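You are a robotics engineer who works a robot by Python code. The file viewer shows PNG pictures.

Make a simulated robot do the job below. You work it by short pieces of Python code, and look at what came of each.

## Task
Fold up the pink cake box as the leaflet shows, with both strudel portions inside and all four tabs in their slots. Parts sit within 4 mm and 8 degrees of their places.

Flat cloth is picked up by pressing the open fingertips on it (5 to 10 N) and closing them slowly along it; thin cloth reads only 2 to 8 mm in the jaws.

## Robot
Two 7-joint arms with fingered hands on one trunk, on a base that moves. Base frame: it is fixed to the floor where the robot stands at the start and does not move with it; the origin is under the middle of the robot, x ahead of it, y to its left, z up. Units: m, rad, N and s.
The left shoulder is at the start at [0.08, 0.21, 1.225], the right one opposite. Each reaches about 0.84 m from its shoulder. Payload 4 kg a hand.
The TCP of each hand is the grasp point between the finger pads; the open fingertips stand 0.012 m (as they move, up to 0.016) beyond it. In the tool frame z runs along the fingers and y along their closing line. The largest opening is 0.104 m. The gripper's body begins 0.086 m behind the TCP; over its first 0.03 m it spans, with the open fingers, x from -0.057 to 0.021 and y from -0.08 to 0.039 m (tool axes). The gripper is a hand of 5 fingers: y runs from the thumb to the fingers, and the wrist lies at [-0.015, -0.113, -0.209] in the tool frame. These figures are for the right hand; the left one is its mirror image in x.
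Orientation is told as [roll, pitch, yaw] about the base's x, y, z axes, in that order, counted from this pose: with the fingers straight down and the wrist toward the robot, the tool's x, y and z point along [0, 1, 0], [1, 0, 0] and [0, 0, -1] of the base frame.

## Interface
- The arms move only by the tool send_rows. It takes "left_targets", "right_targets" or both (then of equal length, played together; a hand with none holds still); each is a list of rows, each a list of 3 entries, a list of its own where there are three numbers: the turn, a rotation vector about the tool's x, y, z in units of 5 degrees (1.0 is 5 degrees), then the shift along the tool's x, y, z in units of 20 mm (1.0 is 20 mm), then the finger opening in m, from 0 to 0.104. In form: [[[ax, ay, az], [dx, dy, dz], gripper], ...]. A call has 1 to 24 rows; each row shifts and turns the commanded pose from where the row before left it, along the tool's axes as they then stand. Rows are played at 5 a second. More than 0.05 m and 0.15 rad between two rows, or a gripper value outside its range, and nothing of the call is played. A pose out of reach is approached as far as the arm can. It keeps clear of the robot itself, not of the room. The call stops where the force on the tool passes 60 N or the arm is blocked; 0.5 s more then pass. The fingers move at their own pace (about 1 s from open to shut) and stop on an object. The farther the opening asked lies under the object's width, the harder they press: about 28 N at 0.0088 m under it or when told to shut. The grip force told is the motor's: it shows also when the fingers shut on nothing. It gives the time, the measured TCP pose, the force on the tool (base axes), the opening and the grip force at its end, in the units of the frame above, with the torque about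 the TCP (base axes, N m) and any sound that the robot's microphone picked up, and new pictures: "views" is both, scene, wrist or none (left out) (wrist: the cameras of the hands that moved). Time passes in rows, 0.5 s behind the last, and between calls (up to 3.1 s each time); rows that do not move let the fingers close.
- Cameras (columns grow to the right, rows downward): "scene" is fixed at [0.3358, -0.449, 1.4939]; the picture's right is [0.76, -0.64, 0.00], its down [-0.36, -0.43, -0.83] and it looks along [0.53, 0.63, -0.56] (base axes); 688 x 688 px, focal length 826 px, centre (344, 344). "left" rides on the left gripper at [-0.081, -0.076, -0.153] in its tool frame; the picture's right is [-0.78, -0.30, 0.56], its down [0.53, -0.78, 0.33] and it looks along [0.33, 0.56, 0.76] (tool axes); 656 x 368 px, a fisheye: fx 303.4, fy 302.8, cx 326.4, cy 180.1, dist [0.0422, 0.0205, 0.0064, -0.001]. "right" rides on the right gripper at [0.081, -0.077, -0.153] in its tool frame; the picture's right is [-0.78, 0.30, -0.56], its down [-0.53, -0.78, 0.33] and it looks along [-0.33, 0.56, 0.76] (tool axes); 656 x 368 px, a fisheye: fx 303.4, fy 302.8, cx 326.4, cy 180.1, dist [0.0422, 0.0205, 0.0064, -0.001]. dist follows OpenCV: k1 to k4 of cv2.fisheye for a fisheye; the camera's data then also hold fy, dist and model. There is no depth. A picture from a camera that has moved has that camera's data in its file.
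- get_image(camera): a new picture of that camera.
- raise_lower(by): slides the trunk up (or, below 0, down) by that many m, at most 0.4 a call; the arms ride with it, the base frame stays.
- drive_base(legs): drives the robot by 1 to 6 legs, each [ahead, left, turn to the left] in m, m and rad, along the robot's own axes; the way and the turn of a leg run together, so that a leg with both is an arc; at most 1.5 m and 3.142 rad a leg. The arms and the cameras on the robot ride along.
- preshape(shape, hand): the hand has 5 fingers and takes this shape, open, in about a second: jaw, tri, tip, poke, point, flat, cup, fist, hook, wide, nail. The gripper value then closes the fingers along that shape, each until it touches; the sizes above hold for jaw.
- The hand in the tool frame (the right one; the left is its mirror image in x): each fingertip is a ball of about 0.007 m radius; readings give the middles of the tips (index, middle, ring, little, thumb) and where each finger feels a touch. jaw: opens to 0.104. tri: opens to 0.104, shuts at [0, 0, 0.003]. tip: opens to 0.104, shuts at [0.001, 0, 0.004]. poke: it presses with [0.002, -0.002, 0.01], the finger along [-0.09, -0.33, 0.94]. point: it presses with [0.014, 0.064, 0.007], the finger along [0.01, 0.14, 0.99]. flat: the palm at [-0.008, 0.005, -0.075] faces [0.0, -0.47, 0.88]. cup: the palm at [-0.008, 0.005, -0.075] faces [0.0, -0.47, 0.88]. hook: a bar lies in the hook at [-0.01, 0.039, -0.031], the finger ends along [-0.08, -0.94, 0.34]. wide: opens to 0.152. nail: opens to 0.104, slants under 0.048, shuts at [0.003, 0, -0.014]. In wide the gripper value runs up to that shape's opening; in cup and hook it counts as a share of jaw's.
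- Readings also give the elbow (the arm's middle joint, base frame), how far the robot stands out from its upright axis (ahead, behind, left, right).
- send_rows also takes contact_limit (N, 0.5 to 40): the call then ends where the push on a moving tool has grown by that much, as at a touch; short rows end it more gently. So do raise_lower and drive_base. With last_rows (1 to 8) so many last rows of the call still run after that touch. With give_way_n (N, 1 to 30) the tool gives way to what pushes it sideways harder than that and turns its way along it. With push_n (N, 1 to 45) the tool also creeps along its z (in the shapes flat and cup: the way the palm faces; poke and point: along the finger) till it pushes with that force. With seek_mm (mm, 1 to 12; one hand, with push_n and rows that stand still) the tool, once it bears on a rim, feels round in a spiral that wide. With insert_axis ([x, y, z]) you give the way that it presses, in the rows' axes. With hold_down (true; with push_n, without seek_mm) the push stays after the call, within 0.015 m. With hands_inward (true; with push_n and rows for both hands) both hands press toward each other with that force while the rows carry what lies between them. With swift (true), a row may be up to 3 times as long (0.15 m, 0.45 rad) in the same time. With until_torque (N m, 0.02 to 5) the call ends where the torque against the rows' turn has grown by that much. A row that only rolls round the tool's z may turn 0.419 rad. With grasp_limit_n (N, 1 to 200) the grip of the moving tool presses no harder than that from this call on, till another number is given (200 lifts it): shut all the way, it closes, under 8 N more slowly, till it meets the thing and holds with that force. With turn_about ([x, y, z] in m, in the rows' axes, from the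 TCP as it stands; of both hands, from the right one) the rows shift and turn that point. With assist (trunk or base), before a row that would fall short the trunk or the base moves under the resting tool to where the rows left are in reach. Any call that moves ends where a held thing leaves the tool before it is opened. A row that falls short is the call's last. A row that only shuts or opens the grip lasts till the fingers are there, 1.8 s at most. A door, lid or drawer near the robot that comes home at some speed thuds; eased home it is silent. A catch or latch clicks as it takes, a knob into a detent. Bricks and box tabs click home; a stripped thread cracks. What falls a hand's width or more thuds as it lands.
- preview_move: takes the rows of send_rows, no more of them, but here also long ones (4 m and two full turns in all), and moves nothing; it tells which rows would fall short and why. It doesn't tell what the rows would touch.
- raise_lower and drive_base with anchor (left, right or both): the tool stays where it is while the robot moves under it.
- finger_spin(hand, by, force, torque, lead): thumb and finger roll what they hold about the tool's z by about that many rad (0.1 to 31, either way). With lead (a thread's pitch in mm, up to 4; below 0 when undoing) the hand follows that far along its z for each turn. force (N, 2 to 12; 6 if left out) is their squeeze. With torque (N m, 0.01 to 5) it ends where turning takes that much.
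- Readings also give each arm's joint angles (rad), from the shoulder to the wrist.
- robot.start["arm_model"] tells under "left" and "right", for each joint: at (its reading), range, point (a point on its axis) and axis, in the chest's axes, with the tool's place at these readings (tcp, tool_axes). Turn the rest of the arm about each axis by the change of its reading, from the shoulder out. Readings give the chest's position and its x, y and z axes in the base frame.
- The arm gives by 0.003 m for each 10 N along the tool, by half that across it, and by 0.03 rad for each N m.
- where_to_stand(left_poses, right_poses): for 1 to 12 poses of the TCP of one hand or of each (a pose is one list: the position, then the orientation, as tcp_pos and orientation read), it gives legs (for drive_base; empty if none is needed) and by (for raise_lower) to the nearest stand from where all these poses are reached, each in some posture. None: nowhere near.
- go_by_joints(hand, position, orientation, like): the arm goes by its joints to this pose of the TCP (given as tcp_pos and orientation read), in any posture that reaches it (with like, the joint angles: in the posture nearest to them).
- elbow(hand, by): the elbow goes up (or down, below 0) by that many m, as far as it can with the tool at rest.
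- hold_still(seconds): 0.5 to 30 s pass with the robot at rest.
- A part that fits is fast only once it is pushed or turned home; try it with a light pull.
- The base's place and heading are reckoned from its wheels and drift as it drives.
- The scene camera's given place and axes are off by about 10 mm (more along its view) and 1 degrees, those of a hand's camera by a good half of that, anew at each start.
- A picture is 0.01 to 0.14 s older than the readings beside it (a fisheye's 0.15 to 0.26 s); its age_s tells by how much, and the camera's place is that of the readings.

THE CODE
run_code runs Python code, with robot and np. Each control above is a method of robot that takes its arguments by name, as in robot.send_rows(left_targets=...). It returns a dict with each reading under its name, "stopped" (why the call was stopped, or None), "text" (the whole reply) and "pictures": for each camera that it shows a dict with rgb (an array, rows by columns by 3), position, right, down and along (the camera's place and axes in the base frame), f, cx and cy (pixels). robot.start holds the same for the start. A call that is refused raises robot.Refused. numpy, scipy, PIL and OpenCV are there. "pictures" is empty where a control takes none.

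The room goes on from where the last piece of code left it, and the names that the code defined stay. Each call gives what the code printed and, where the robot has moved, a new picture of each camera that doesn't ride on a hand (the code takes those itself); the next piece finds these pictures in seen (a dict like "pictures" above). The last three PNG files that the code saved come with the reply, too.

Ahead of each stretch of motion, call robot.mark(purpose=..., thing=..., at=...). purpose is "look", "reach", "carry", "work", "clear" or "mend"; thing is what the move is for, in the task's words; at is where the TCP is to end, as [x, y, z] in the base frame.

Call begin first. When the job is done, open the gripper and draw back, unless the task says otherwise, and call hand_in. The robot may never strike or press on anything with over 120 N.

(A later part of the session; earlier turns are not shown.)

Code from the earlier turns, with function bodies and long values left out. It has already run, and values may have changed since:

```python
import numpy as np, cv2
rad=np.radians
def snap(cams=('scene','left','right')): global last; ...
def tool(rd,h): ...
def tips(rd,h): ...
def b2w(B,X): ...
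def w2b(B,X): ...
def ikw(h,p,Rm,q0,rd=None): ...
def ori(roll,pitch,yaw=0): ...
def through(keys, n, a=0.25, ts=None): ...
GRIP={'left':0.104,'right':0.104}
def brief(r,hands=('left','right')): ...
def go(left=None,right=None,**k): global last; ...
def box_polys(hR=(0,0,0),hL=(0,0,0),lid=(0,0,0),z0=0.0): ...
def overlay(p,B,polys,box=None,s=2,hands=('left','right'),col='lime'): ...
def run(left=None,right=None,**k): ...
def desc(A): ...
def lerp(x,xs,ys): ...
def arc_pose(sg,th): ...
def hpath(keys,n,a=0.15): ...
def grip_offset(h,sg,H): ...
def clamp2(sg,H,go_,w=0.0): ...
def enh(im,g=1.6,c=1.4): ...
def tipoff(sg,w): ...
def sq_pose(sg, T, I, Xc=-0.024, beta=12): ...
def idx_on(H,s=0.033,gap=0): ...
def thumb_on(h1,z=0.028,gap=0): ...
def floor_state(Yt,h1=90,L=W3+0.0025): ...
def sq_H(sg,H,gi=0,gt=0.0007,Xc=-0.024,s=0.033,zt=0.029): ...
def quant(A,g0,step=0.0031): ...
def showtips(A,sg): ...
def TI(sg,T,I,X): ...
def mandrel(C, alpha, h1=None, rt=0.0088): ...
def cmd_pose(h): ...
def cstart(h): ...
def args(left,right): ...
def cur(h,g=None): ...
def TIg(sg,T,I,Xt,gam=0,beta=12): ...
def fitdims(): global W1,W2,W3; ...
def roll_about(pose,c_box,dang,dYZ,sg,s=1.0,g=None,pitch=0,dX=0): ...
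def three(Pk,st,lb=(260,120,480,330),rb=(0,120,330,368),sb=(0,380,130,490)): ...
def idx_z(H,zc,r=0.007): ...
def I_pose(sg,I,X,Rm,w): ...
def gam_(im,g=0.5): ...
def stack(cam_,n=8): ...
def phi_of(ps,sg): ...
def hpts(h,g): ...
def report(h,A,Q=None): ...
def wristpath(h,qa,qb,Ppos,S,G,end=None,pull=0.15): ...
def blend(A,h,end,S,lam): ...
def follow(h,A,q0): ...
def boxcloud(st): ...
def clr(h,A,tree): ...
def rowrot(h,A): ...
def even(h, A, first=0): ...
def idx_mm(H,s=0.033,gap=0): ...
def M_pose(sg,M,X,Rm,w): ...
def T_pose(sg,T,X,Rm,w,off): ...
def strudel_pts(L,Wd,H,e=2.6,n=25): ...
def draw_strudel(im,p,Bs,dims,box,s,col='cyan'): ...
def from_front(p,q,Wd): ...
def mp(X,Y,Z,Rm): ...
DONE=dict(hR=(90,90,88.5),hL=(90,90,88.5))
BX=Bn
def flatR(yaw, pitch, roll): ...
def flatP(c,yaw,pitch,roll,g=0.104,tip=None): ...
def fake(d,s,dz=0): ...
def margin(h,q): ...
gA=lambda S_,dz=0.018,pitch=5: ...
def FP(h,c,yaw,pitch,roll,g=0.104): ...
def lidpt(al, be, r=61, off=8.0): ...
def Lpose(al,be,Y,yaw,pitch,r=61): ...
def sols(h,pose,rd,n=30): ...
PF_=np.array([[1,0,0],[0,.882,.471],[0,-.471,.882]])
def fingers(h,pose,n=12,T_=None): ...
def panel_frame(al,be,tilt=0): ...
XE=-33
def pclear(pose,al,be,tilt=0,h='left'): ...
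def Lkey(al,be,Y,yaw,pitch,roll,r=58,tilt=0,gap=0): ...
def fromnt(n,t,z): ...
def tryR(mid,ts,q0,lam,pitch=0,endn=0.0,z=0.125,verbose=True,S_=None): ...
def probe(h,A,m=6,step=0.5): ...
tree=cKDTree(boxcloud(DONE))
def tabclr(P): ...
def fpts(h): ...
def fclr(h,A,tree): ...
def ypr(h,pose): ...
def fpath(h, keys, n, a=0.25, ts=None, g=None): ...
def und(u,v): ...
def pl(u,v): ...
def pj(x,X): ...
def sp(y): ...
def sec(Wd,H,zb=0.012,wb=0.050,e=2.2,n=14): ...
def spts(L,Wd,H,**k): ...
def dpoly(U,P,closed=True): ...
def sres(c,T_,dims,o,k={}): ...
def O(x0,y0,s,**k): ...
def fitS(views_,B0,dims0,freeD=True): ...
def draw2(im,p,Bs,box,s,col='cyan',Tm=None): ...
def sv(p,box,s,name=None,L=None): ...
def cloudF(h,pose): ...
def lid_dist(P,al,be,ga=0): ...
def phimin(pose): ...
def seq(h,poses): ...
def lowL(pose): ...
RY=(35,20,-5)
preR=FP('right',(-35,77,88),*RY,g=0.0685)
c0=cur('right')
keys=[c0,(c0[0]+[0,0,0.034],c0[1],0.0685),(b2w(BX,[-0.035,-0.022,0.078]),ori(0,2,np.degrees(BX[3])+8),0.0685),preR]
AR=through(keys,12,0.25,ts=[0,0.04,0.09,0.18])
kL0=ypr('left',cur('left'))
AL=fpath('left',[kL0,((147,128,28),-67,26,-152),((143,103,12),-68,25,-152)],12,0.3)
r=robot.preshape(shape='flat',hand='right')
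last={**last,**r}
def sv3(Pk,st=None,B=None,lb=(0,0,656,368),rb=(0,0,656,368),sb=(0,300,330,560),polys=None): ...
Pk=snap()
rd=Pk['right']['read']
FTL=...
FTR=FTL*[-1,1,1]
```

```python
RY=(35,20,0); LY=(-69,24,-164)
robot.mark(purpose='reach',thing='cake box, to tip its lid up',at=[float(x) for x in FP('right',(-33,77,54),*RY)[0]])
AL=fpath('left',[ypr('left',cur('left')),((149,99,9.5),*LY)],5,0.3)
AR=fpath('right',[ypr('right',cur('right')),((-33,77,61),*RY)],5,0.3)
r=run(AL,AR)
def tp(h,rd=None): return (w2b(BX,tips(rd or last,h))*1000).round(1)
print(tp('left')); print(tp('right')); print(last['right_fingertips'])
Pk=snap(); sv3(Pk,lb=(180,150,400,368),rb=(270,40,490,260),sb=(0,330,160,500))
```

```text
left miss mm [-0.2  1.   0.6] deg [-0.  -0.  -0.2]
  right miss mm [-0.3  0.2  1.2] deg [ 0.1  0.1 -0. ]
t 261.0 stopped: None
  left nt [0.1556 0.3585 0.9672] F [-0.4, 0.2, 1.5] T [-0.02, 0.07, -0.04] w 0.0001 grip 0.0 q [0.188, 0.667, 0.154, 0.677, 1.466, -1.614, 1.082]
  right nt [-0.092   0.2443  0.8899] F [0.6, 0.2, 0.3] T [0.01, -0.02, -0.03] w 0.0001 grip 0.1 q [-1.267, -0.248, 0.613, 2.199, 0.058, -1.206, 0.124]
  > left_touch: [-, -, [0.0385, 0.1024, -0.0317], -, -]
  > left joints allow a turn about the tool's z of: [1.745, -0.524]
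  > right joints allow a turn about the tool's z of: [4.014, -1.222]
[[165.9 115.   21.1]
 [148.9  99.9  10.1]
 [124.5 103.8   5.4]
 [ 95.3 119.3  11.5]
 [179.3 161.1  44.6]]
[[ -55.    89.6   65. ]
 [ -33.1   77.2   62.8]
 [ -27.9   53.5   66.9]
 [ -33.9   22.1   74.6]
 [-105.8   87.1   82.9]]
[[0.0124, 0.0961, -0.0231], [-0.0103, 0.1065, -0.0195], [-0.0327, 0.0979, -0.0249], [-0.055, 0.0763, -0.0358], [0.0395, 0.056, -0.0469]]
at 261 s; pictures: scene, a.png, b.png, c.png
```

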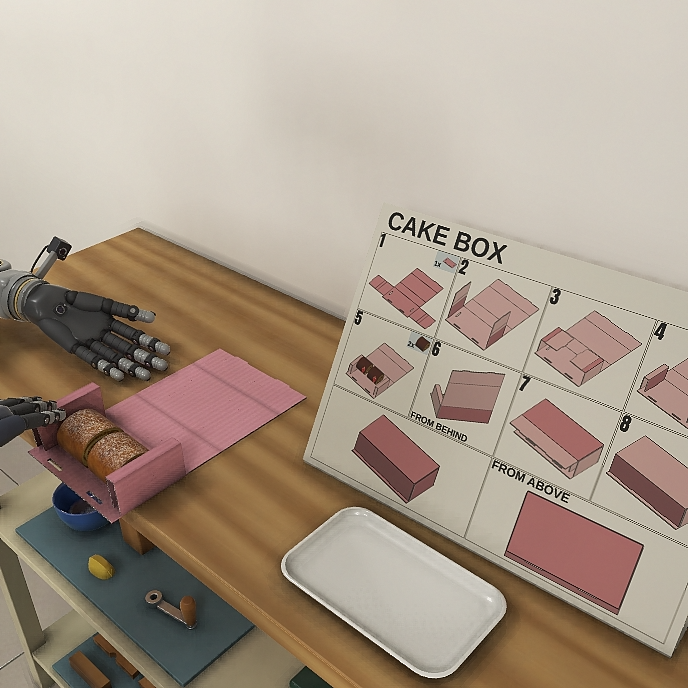

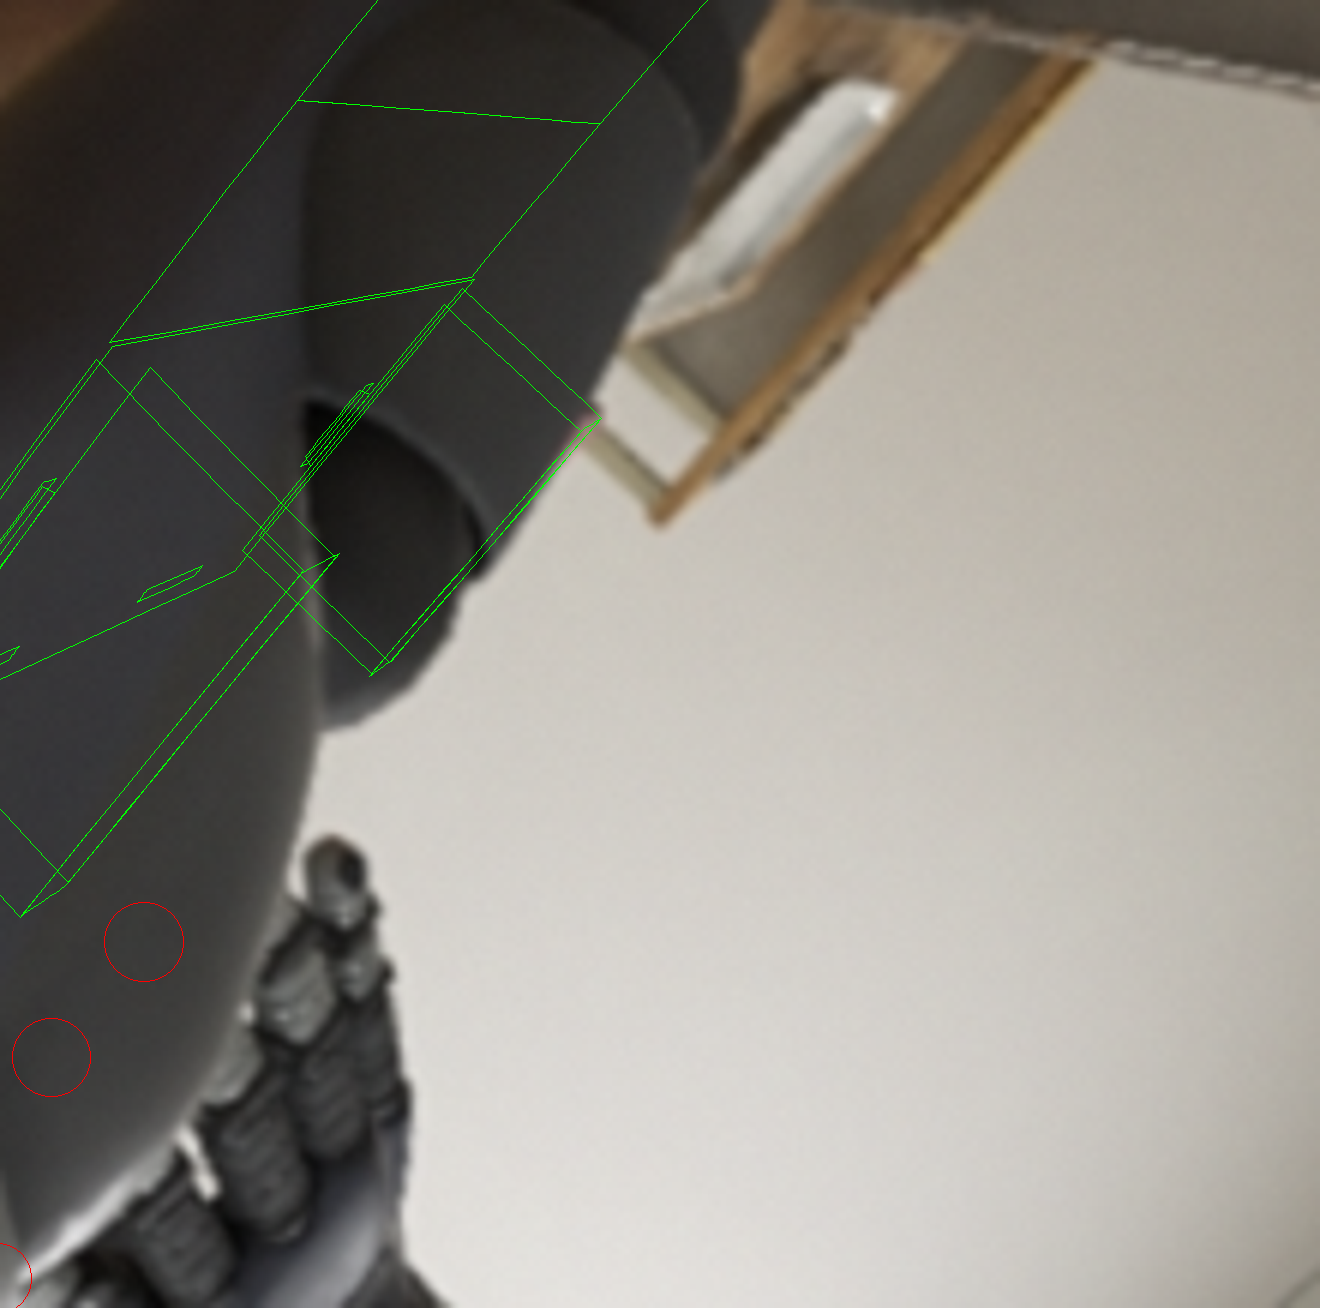

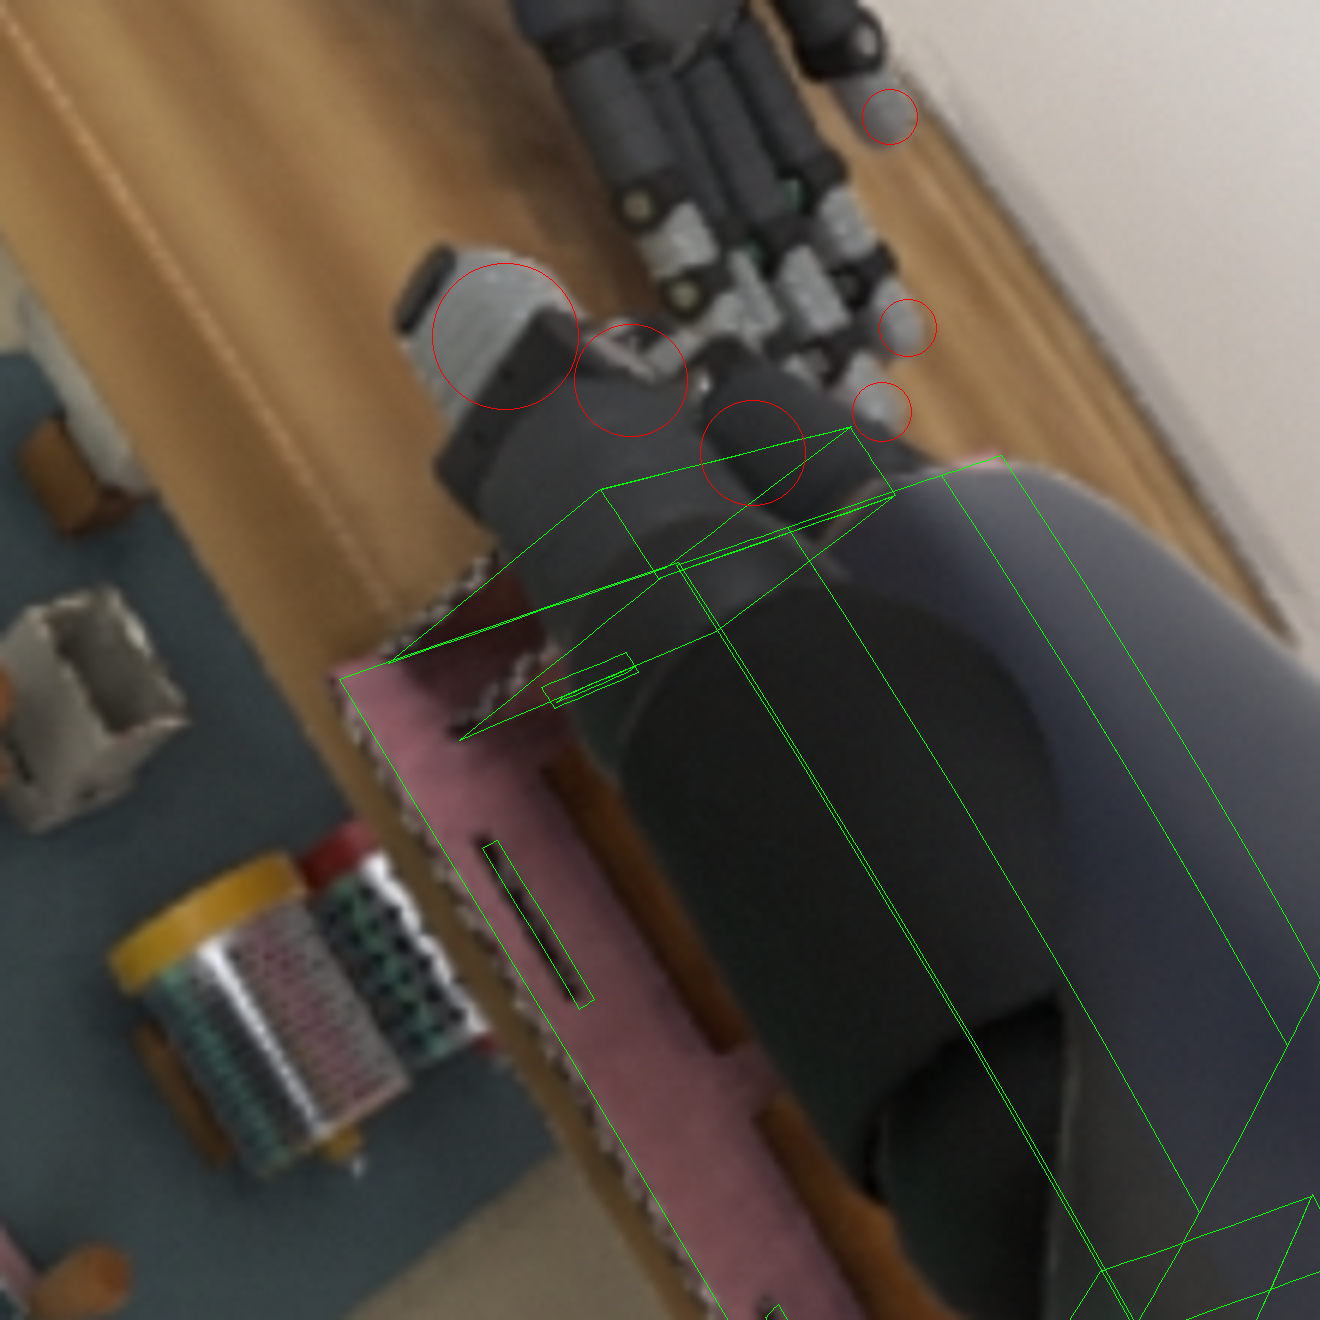

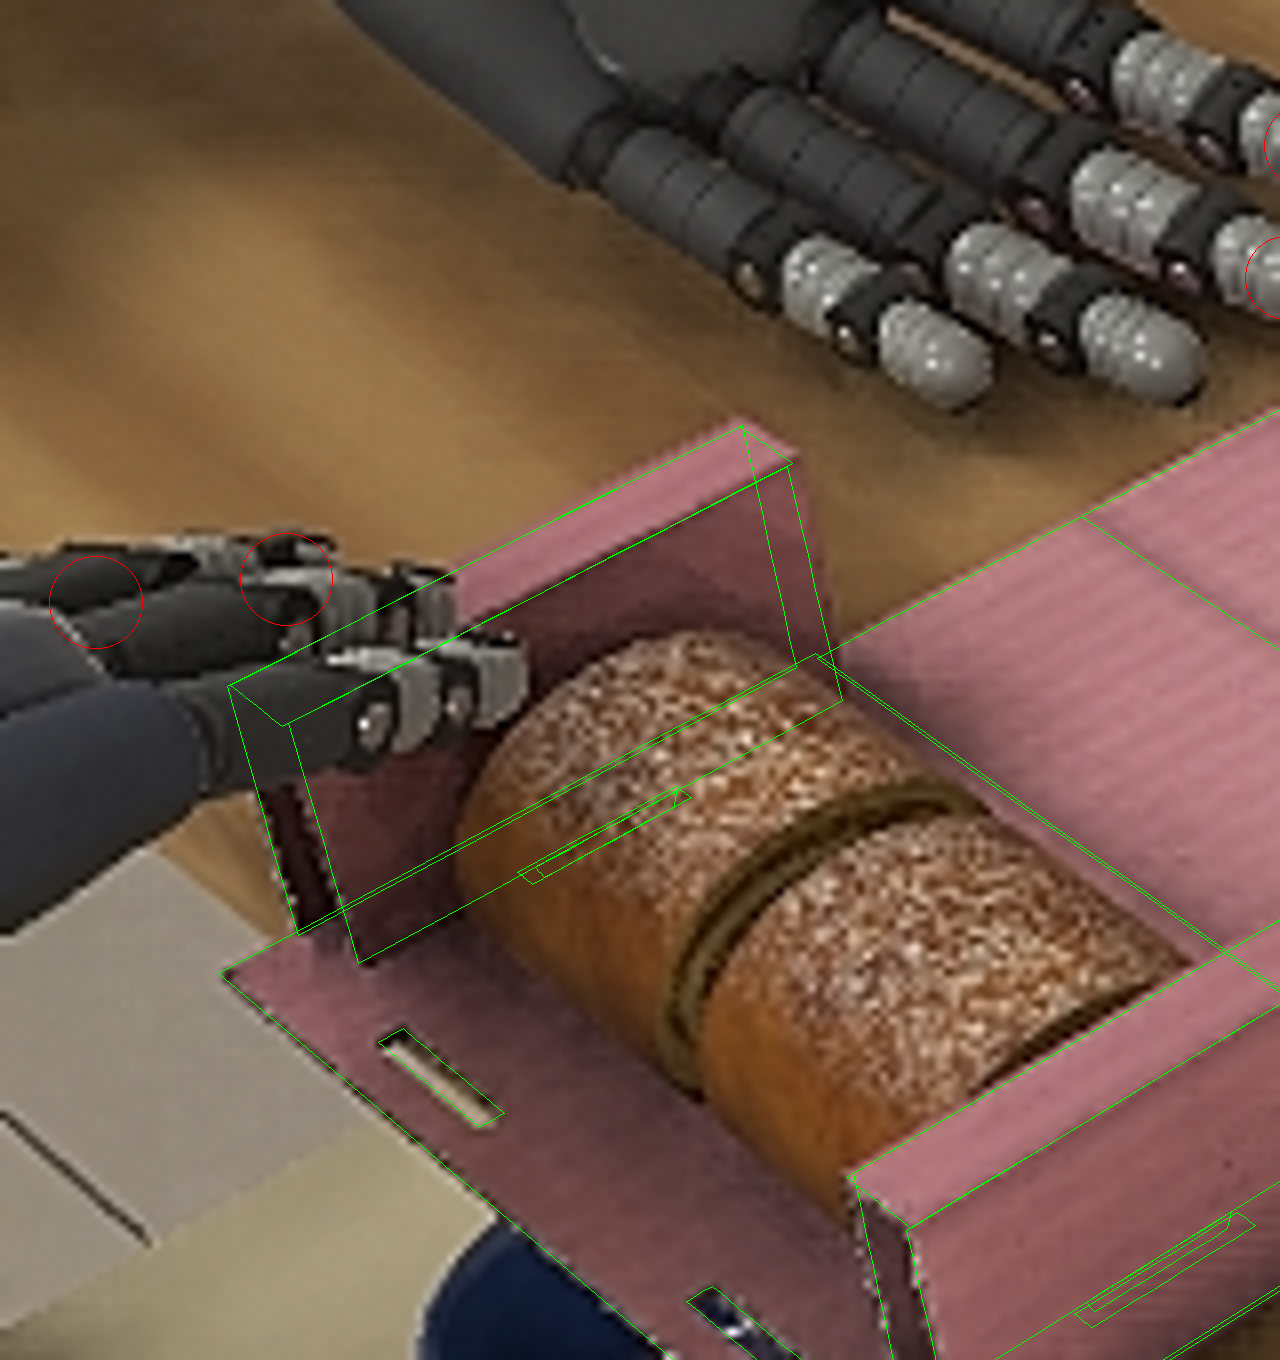

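```python
print(last['left_fingertips'])
robot.mark(purpose='work',thing='cake box, to tip its lid up',at=[float(x) for x in FP('right',(-43,77,51),*RY)[0]])
AR=fpath('right',[ypr('right',cur('right')),((-33,77,50),*RY)],6,0)
r=go(right=AR,contact_limit=4.5)
print(tp('right')); print(last['right_fingertips']); print(ypr('right',cur('right')), ypr('right',tool(last,'right')))
```

```text
[[-0.012, 0.0955, -0.0239], [0.0103, 0.1063, -0.0189], [0.0334, 0.0995, -0.0259], [0.0556, 0.0765, -0.0363], [-0.0414, 0.0573, -0.047]]
  right miss mm [-0.8 -1.2 -0.2] deg [ 0.2 -0.2  0. ]
t 263.4 stopped: None
  left nt [0.1553 0.3587 0.9669] F [0.3, 0.3, 0.1] T [0.01, -0.01, 0.01] w 0.0001 grip 0.1 q [0.188, 0.665, 0.154, 0.681, 1.466, -1.614, 1.086]
  right nt [-0.0926  0.2429  0.8775] F [0.1, -0.3, 2.4] T [0.06, -0.1, 0.01] w 0.0001 grip 0.1 q [-1.264, -0.283, 0.588, 2.175, 0.052, -1.147, 0.15]
  > right_touch: [-, [-0.0107, 0.1058, -0.0151], -, -, -]
  > right joints allow a turn about the tool's z of: [1.571, -1.222]
[[ -55.8   88.2   52.9]
 [ -33.3   75.7   52.5]
 [ -28.7   52.2   54.9]
 [ -34.7   20.7   62.5]
 [-106.7   85.7   70.7]]
[[0.0124, 0.0961, -0.0231], [-0.0108, 0.1072, -0.0211], [-0.0327, 0.0979, -0.0249], [-0.055, 0.0763, -0.0358], [0.0395, 0.056, -0.0469]]
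(array([-32.42011945,  76.45936786,  50.43486963]), np.float64(35.0405291217763), np.float64(19.73762556834042), np.float64(0.060224454496303266)) (array([-34.03630009,  75.78625855,  50.23315113]), np.float64(35.0405291217763), np.float64(19.73762556834042), np.float64(0.060224454496303266))
at 263 s; pictures: scene
```

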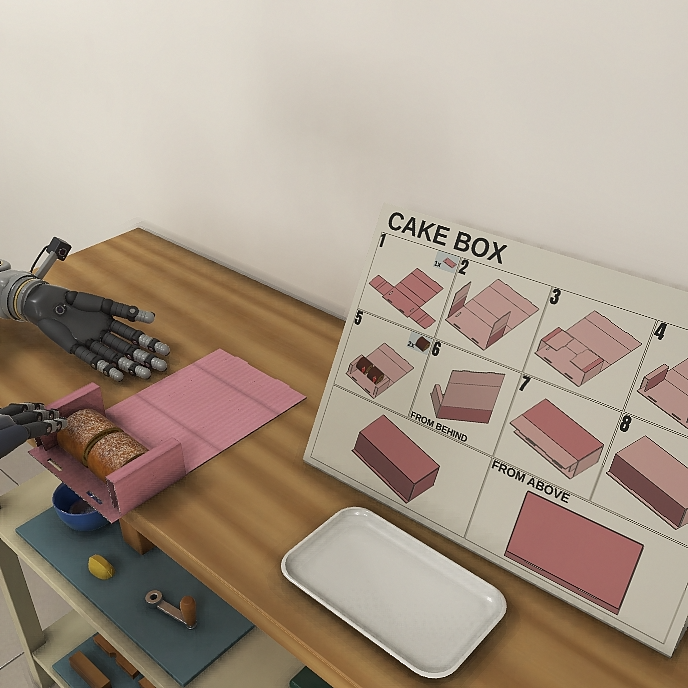

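```python
k=ypr('right',cur('right'))
AR=fpath('right',[k,((-33.3,76.6,47.5),*RY),((-42.5,76.6,46.7),*RY)],8,0.2,ts=[0,0.28,1])
r=go(right=AR+[AR[-1]]*2)
print(tp('right')); print(last['right_fingertips'])
def tilted(polys,tilt,dx=0):
    t=rad(tilt); Q=np.array([[np.cos(t),0,-np.sin(t)],[0,1,0],[np.sin(t),0,np.cos(t)]]); E=np.array([XE/1000,0,-0.0015])
    return {k:(P+[dx,0,0]-E)@Q.T+E for k,P in polys.items()}
Pk=snap(); sv3(Pk,polys=tilted(box_polys(**DONE),10),sb=(0,280,330,540))
```

```text
right miss mm [-1.1  0.3  2.9] deg [ 0.5 -0.7  0.1]
t 265.7 stopped: None
  left nt [0.1551 0.3586 0.9669] F [-0.6, 0.7, 0.1] T [0.03, -0.01, -0.02] w 0.0001 grip 0.0 q [0.188, 0.665, 0.154, 0.679, 1.466, -1.614, 1.084]
  right nt [-0.1023  0.2442  0.8773] F [0.0, -0.5, 5.0] T [0.28, -0.37, -0.04] w 0.0001 grip 0.1 q [-1.264, -0.326, 0.541, 2.194, 0.017, -1.121, 0.206]
  > left_mean force: [-0.02, -0.02, -0.01]
  > right_mean force: [0.28, -0.4, 4.83]
  > right_touch: [-, [-0.0113, 0.1061, -0.0141], -, -, -]
  > right joints allow a turn about the tool's z of: [4.014, -1.222]
[[ -65.9   89.3   53.6]
 [ -45.5   76.1   50.6]
 [ -38.8   53.3   55.8]
 [ -44.8   21.8   63.2]
 [-117.    86.6   70.8]]
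[[0.0124, 0.0961, -0.0231], [-0.0102, 0.1046, -0.0187], [-0.0327, 0.0979, -0.0249], [-0.055, 0.0763, -0.0358], [0.0395, 0.056, -0.0469]]
at 266 s; pictures: scene, a.png, b.png, c.png
```

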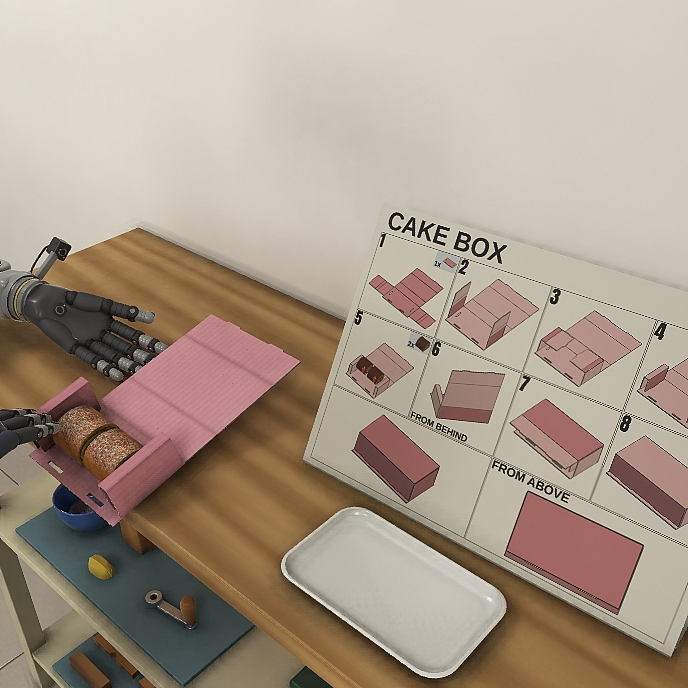

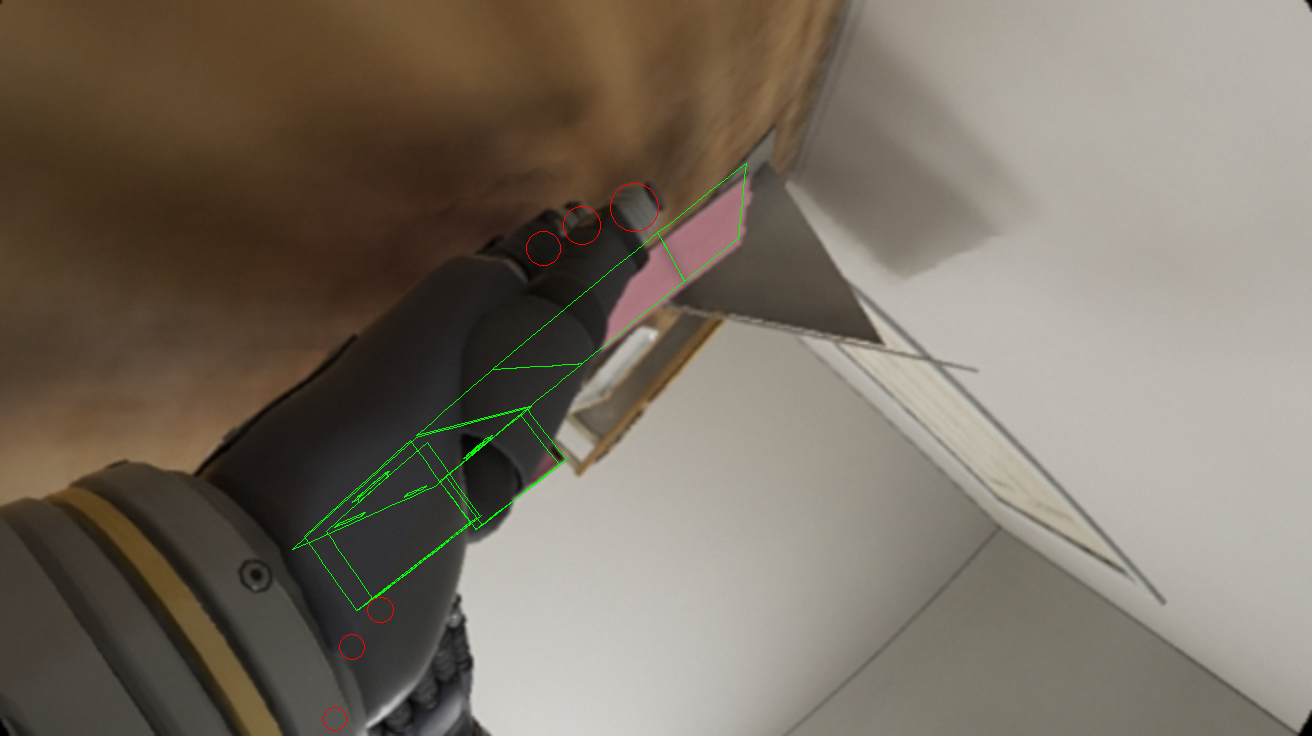

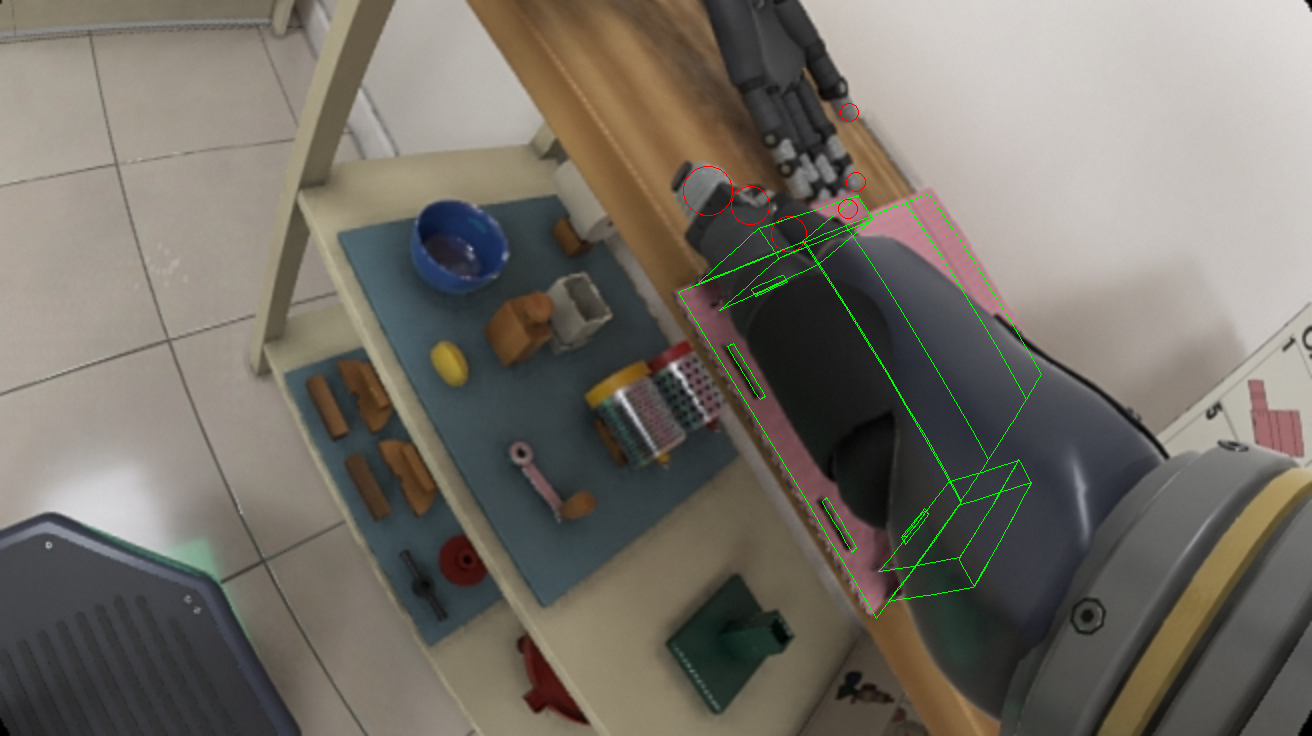

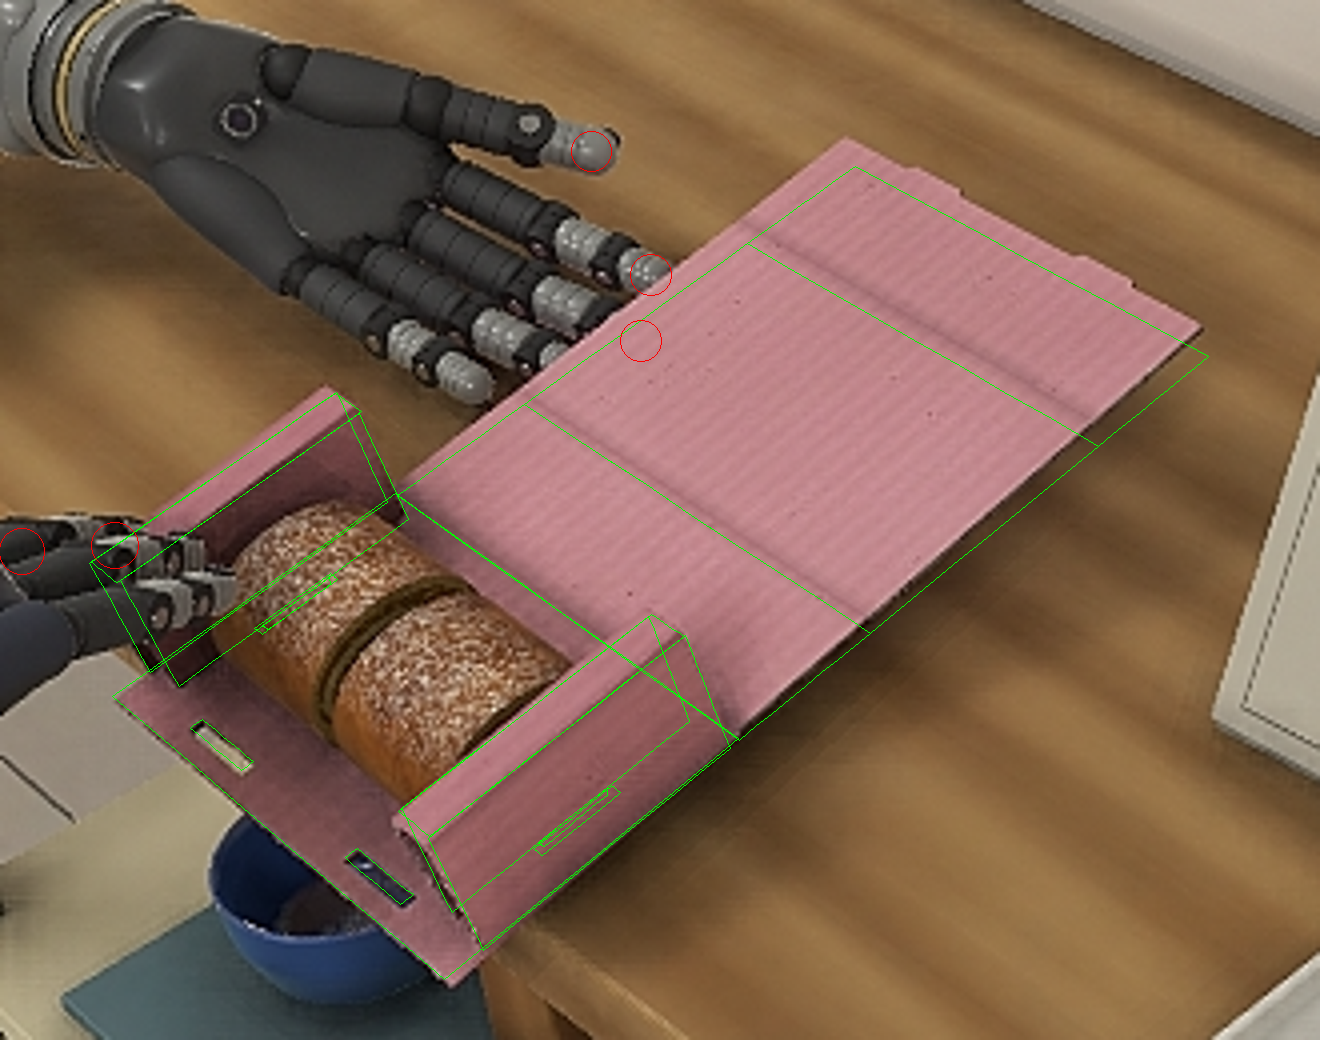

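```python
kL=ypr('left',cur('left'))
for z in (10,12,14): 
    P_=FP('left',(162,56,z),*LY); print(z,pclear(P_,0,0,12).round(1))
robot.mark(purpose='reach',thing='lid of the cake box',at=[float(x) for x in FP('left',(162,56,12),*LY)[0]])
AL=fpath('left',[kL,((156,77,10.5),*LY),((162,56,12),*LY)],6,0.3)
r=run(left=AL)
print(tp('left'),tp('right'))
Pk=snap(); sv3(Pk,polys=tilted(box_polys(**DONE),12),sb=(0,280,330,540))
```

```text
10 [ 8.   7.9  6.5  3.8 26.4]
12 [ 6.2  6.1  4.7  2.1 26.3]
14 [ 4.4  4.4  2.9  0.3 26.3]
  left miss mm [ 0.2  0.  -0.2] deg [ 0.1  0.1 -0.3]
t 267.3 stopped: None
  left nt [0.1683 0.3143 0.9689] F [-0.2, 0.4, 0.7] T [-0.04, -0.04, -0.04] w 0.0001 grip 0.1 q [0.093, 0.681, 0.159, 0.665, 1.482, -1.524, 1.086]
  right nt [-0.1023  0.2439  0.8769] F [1.2, 0.3, 3.0] T [0.25, -0.32, -0.06] w 0.0001 grip 0.0 q [-1.264, -0.325, 0.543, 2.194, 0.017, -1.122, 0.206]
  > right_touch: [-, [-0.0108, 0.1059, -0.0146], -, -, -]
  > left joints allow a turn about the tool's z of: [1.571, -0.524]
[[178.8  71.1  22.7]
 [161.7  56.   11.6]
 [137.8  59.9  10.5]
 [108.2  75.4  13.3]
 [192.3 117.1  46.1]] [[ -65.9   89.1   53. ]
 [ -44.1   75.    51.7]
 [ -38.7   53.1   55.2]
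 [ -44.7   21.6   62.7]
 [-116.9   86.4   70.3]]
at 267 s; pictures: scene, a.png, b.png, c.png
```

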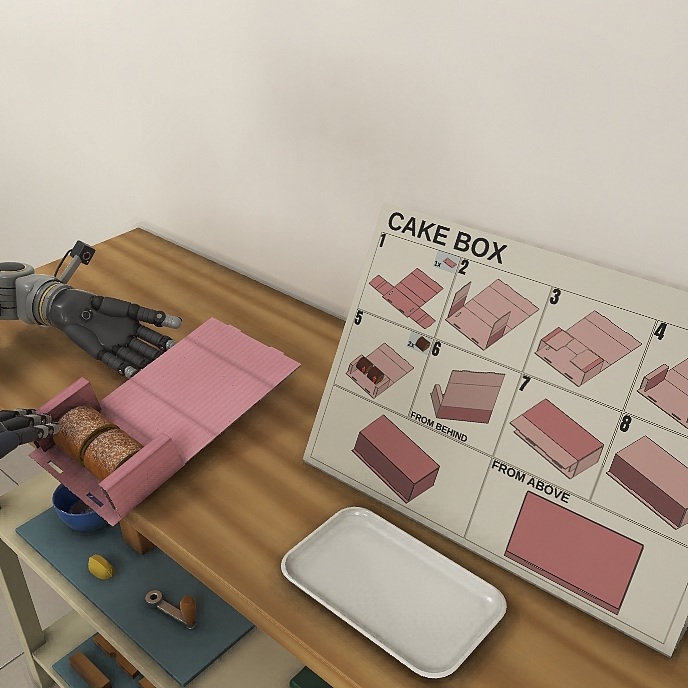

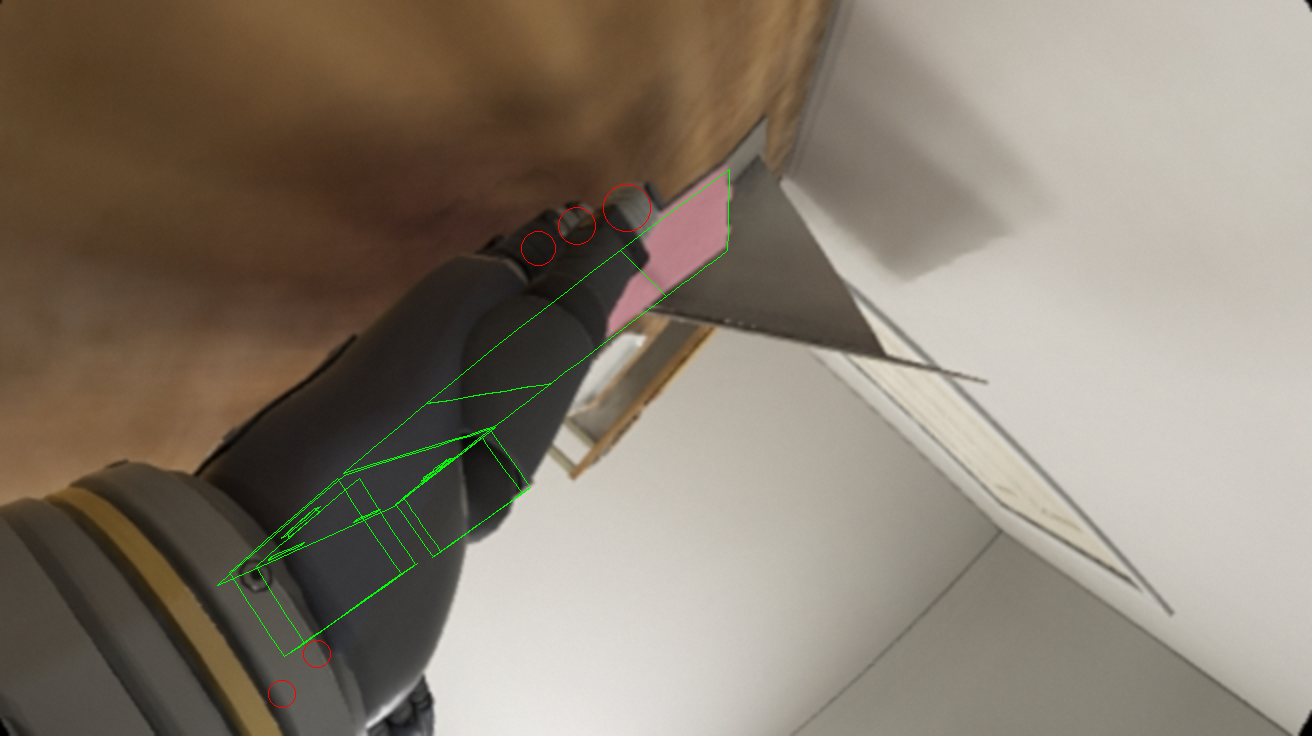

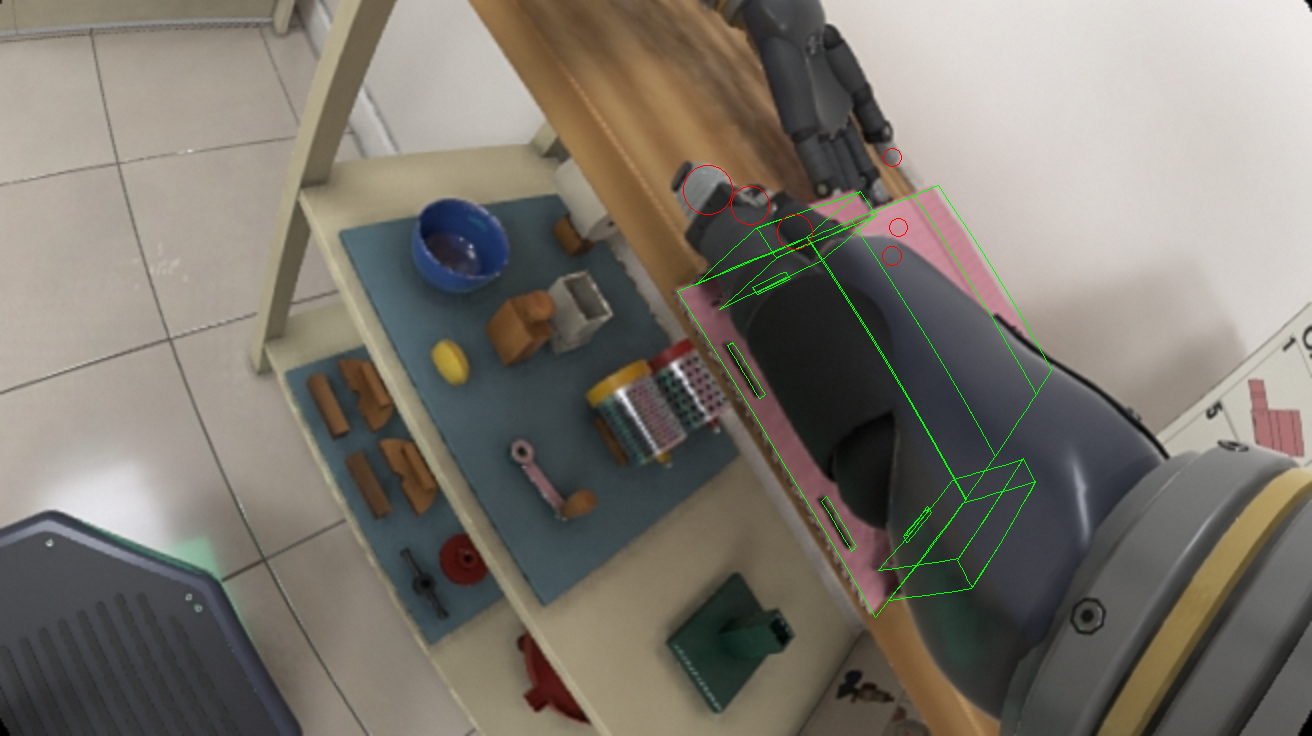

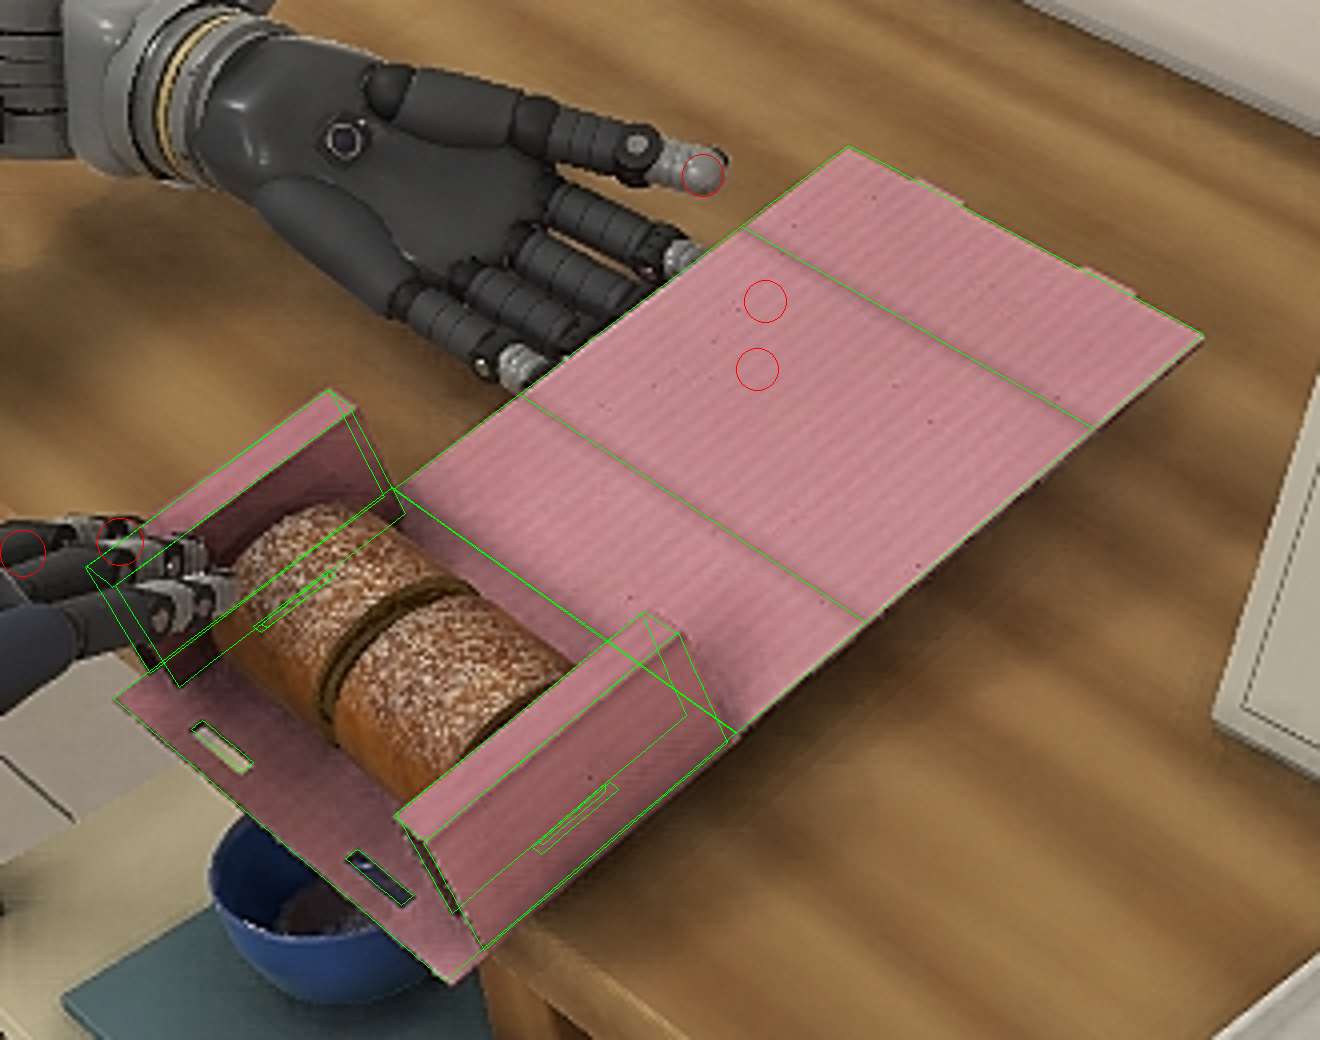

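```python
RH=(29,22,0); k=ypr('right',cur('right')); print(k)
robot.mark(purpose='work',thing='cake box floor, held down at the left wall',at=[float(x) for x in FP('right',(20,77,44),*RH)[0]])
A1=fpath('right',[k,((-41,76.6,52),*RY),((-36,76.6,62),34,20.3,0),((-8,76.8,70),31,21.5,0),((8,77,65),*RH)],7,0.25)
A2=fpath('right',[((8,77,65),*RH),((9,77,56),*RH),((15,77,51),*RH),((20,77,46),*RH),((20.3,77,44),*RH)],9,0)
r=run(right=A1+A2+[A2[-1]]*2)
print(tp('left'),tp('right'))
Pk=snap(); sv3(Pk,st=dict(DONE,lid=(18,0,0)),sb=(0,280,330,540))
```

```text
(array([-42.44849836,  77.24520787,  47.02682524]), np.float64(35.06926068712933), np.float64(19.279217007632752), np.float64(-0.11996284606848986))
  right miss mm [-0.9 -0.3  4. ] deg [ 0.1 -0.2 -0.2]
t 271.4 stopped: None
  left nt [0.1701 0.3158 0.9689] F [1.5, 1.8, -3.1] T [0.11, -0.19, 0.03] w 0.0001 grip 0.1 q [0.094, 0.682, 0.157, 0.663, 1.482, -1.524, 1.077]
  right nt [-0.0449  0.2524  0.8793] F [-0.1, -0.5, 6.7] T [0.31, -0.63, 0.02] w 0.0001 grip 0.2 q [-1.208, -0.028, 0.648, 2.039, -0.035, -1.258, 0.068]
  > left_mean force: [1.13, 0.46, -3.52]
  > left_touch: [-, -, -, [0.0546, 0.0664, -0.0377], -]
  > right_mean force: [-1.71, -1.12, 6.0]
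  > right_touch: [-, [-0.0117, 0.1079, -0.0181], -, -, -]
  > right joints allow a turn about the tool's z of: [3.665, -1.396]
[[181.3  72.5  21. ]
 [164.4  57.7  11.8]
 [140.6  61.6  10.4]
 [110.4  77.5  15. ]
 [194.5 119.   46.6]] [[ -0.8  91.2  51.5]
 [ 21.2  76.5  51.9]
 [ 22.3  52.4  53.5]
 [ 13.2  21.9  62. ]
 [-51.1  94.5  70.7]]
at 271 s; pictures: scene, a.png, b.png, c.png
```

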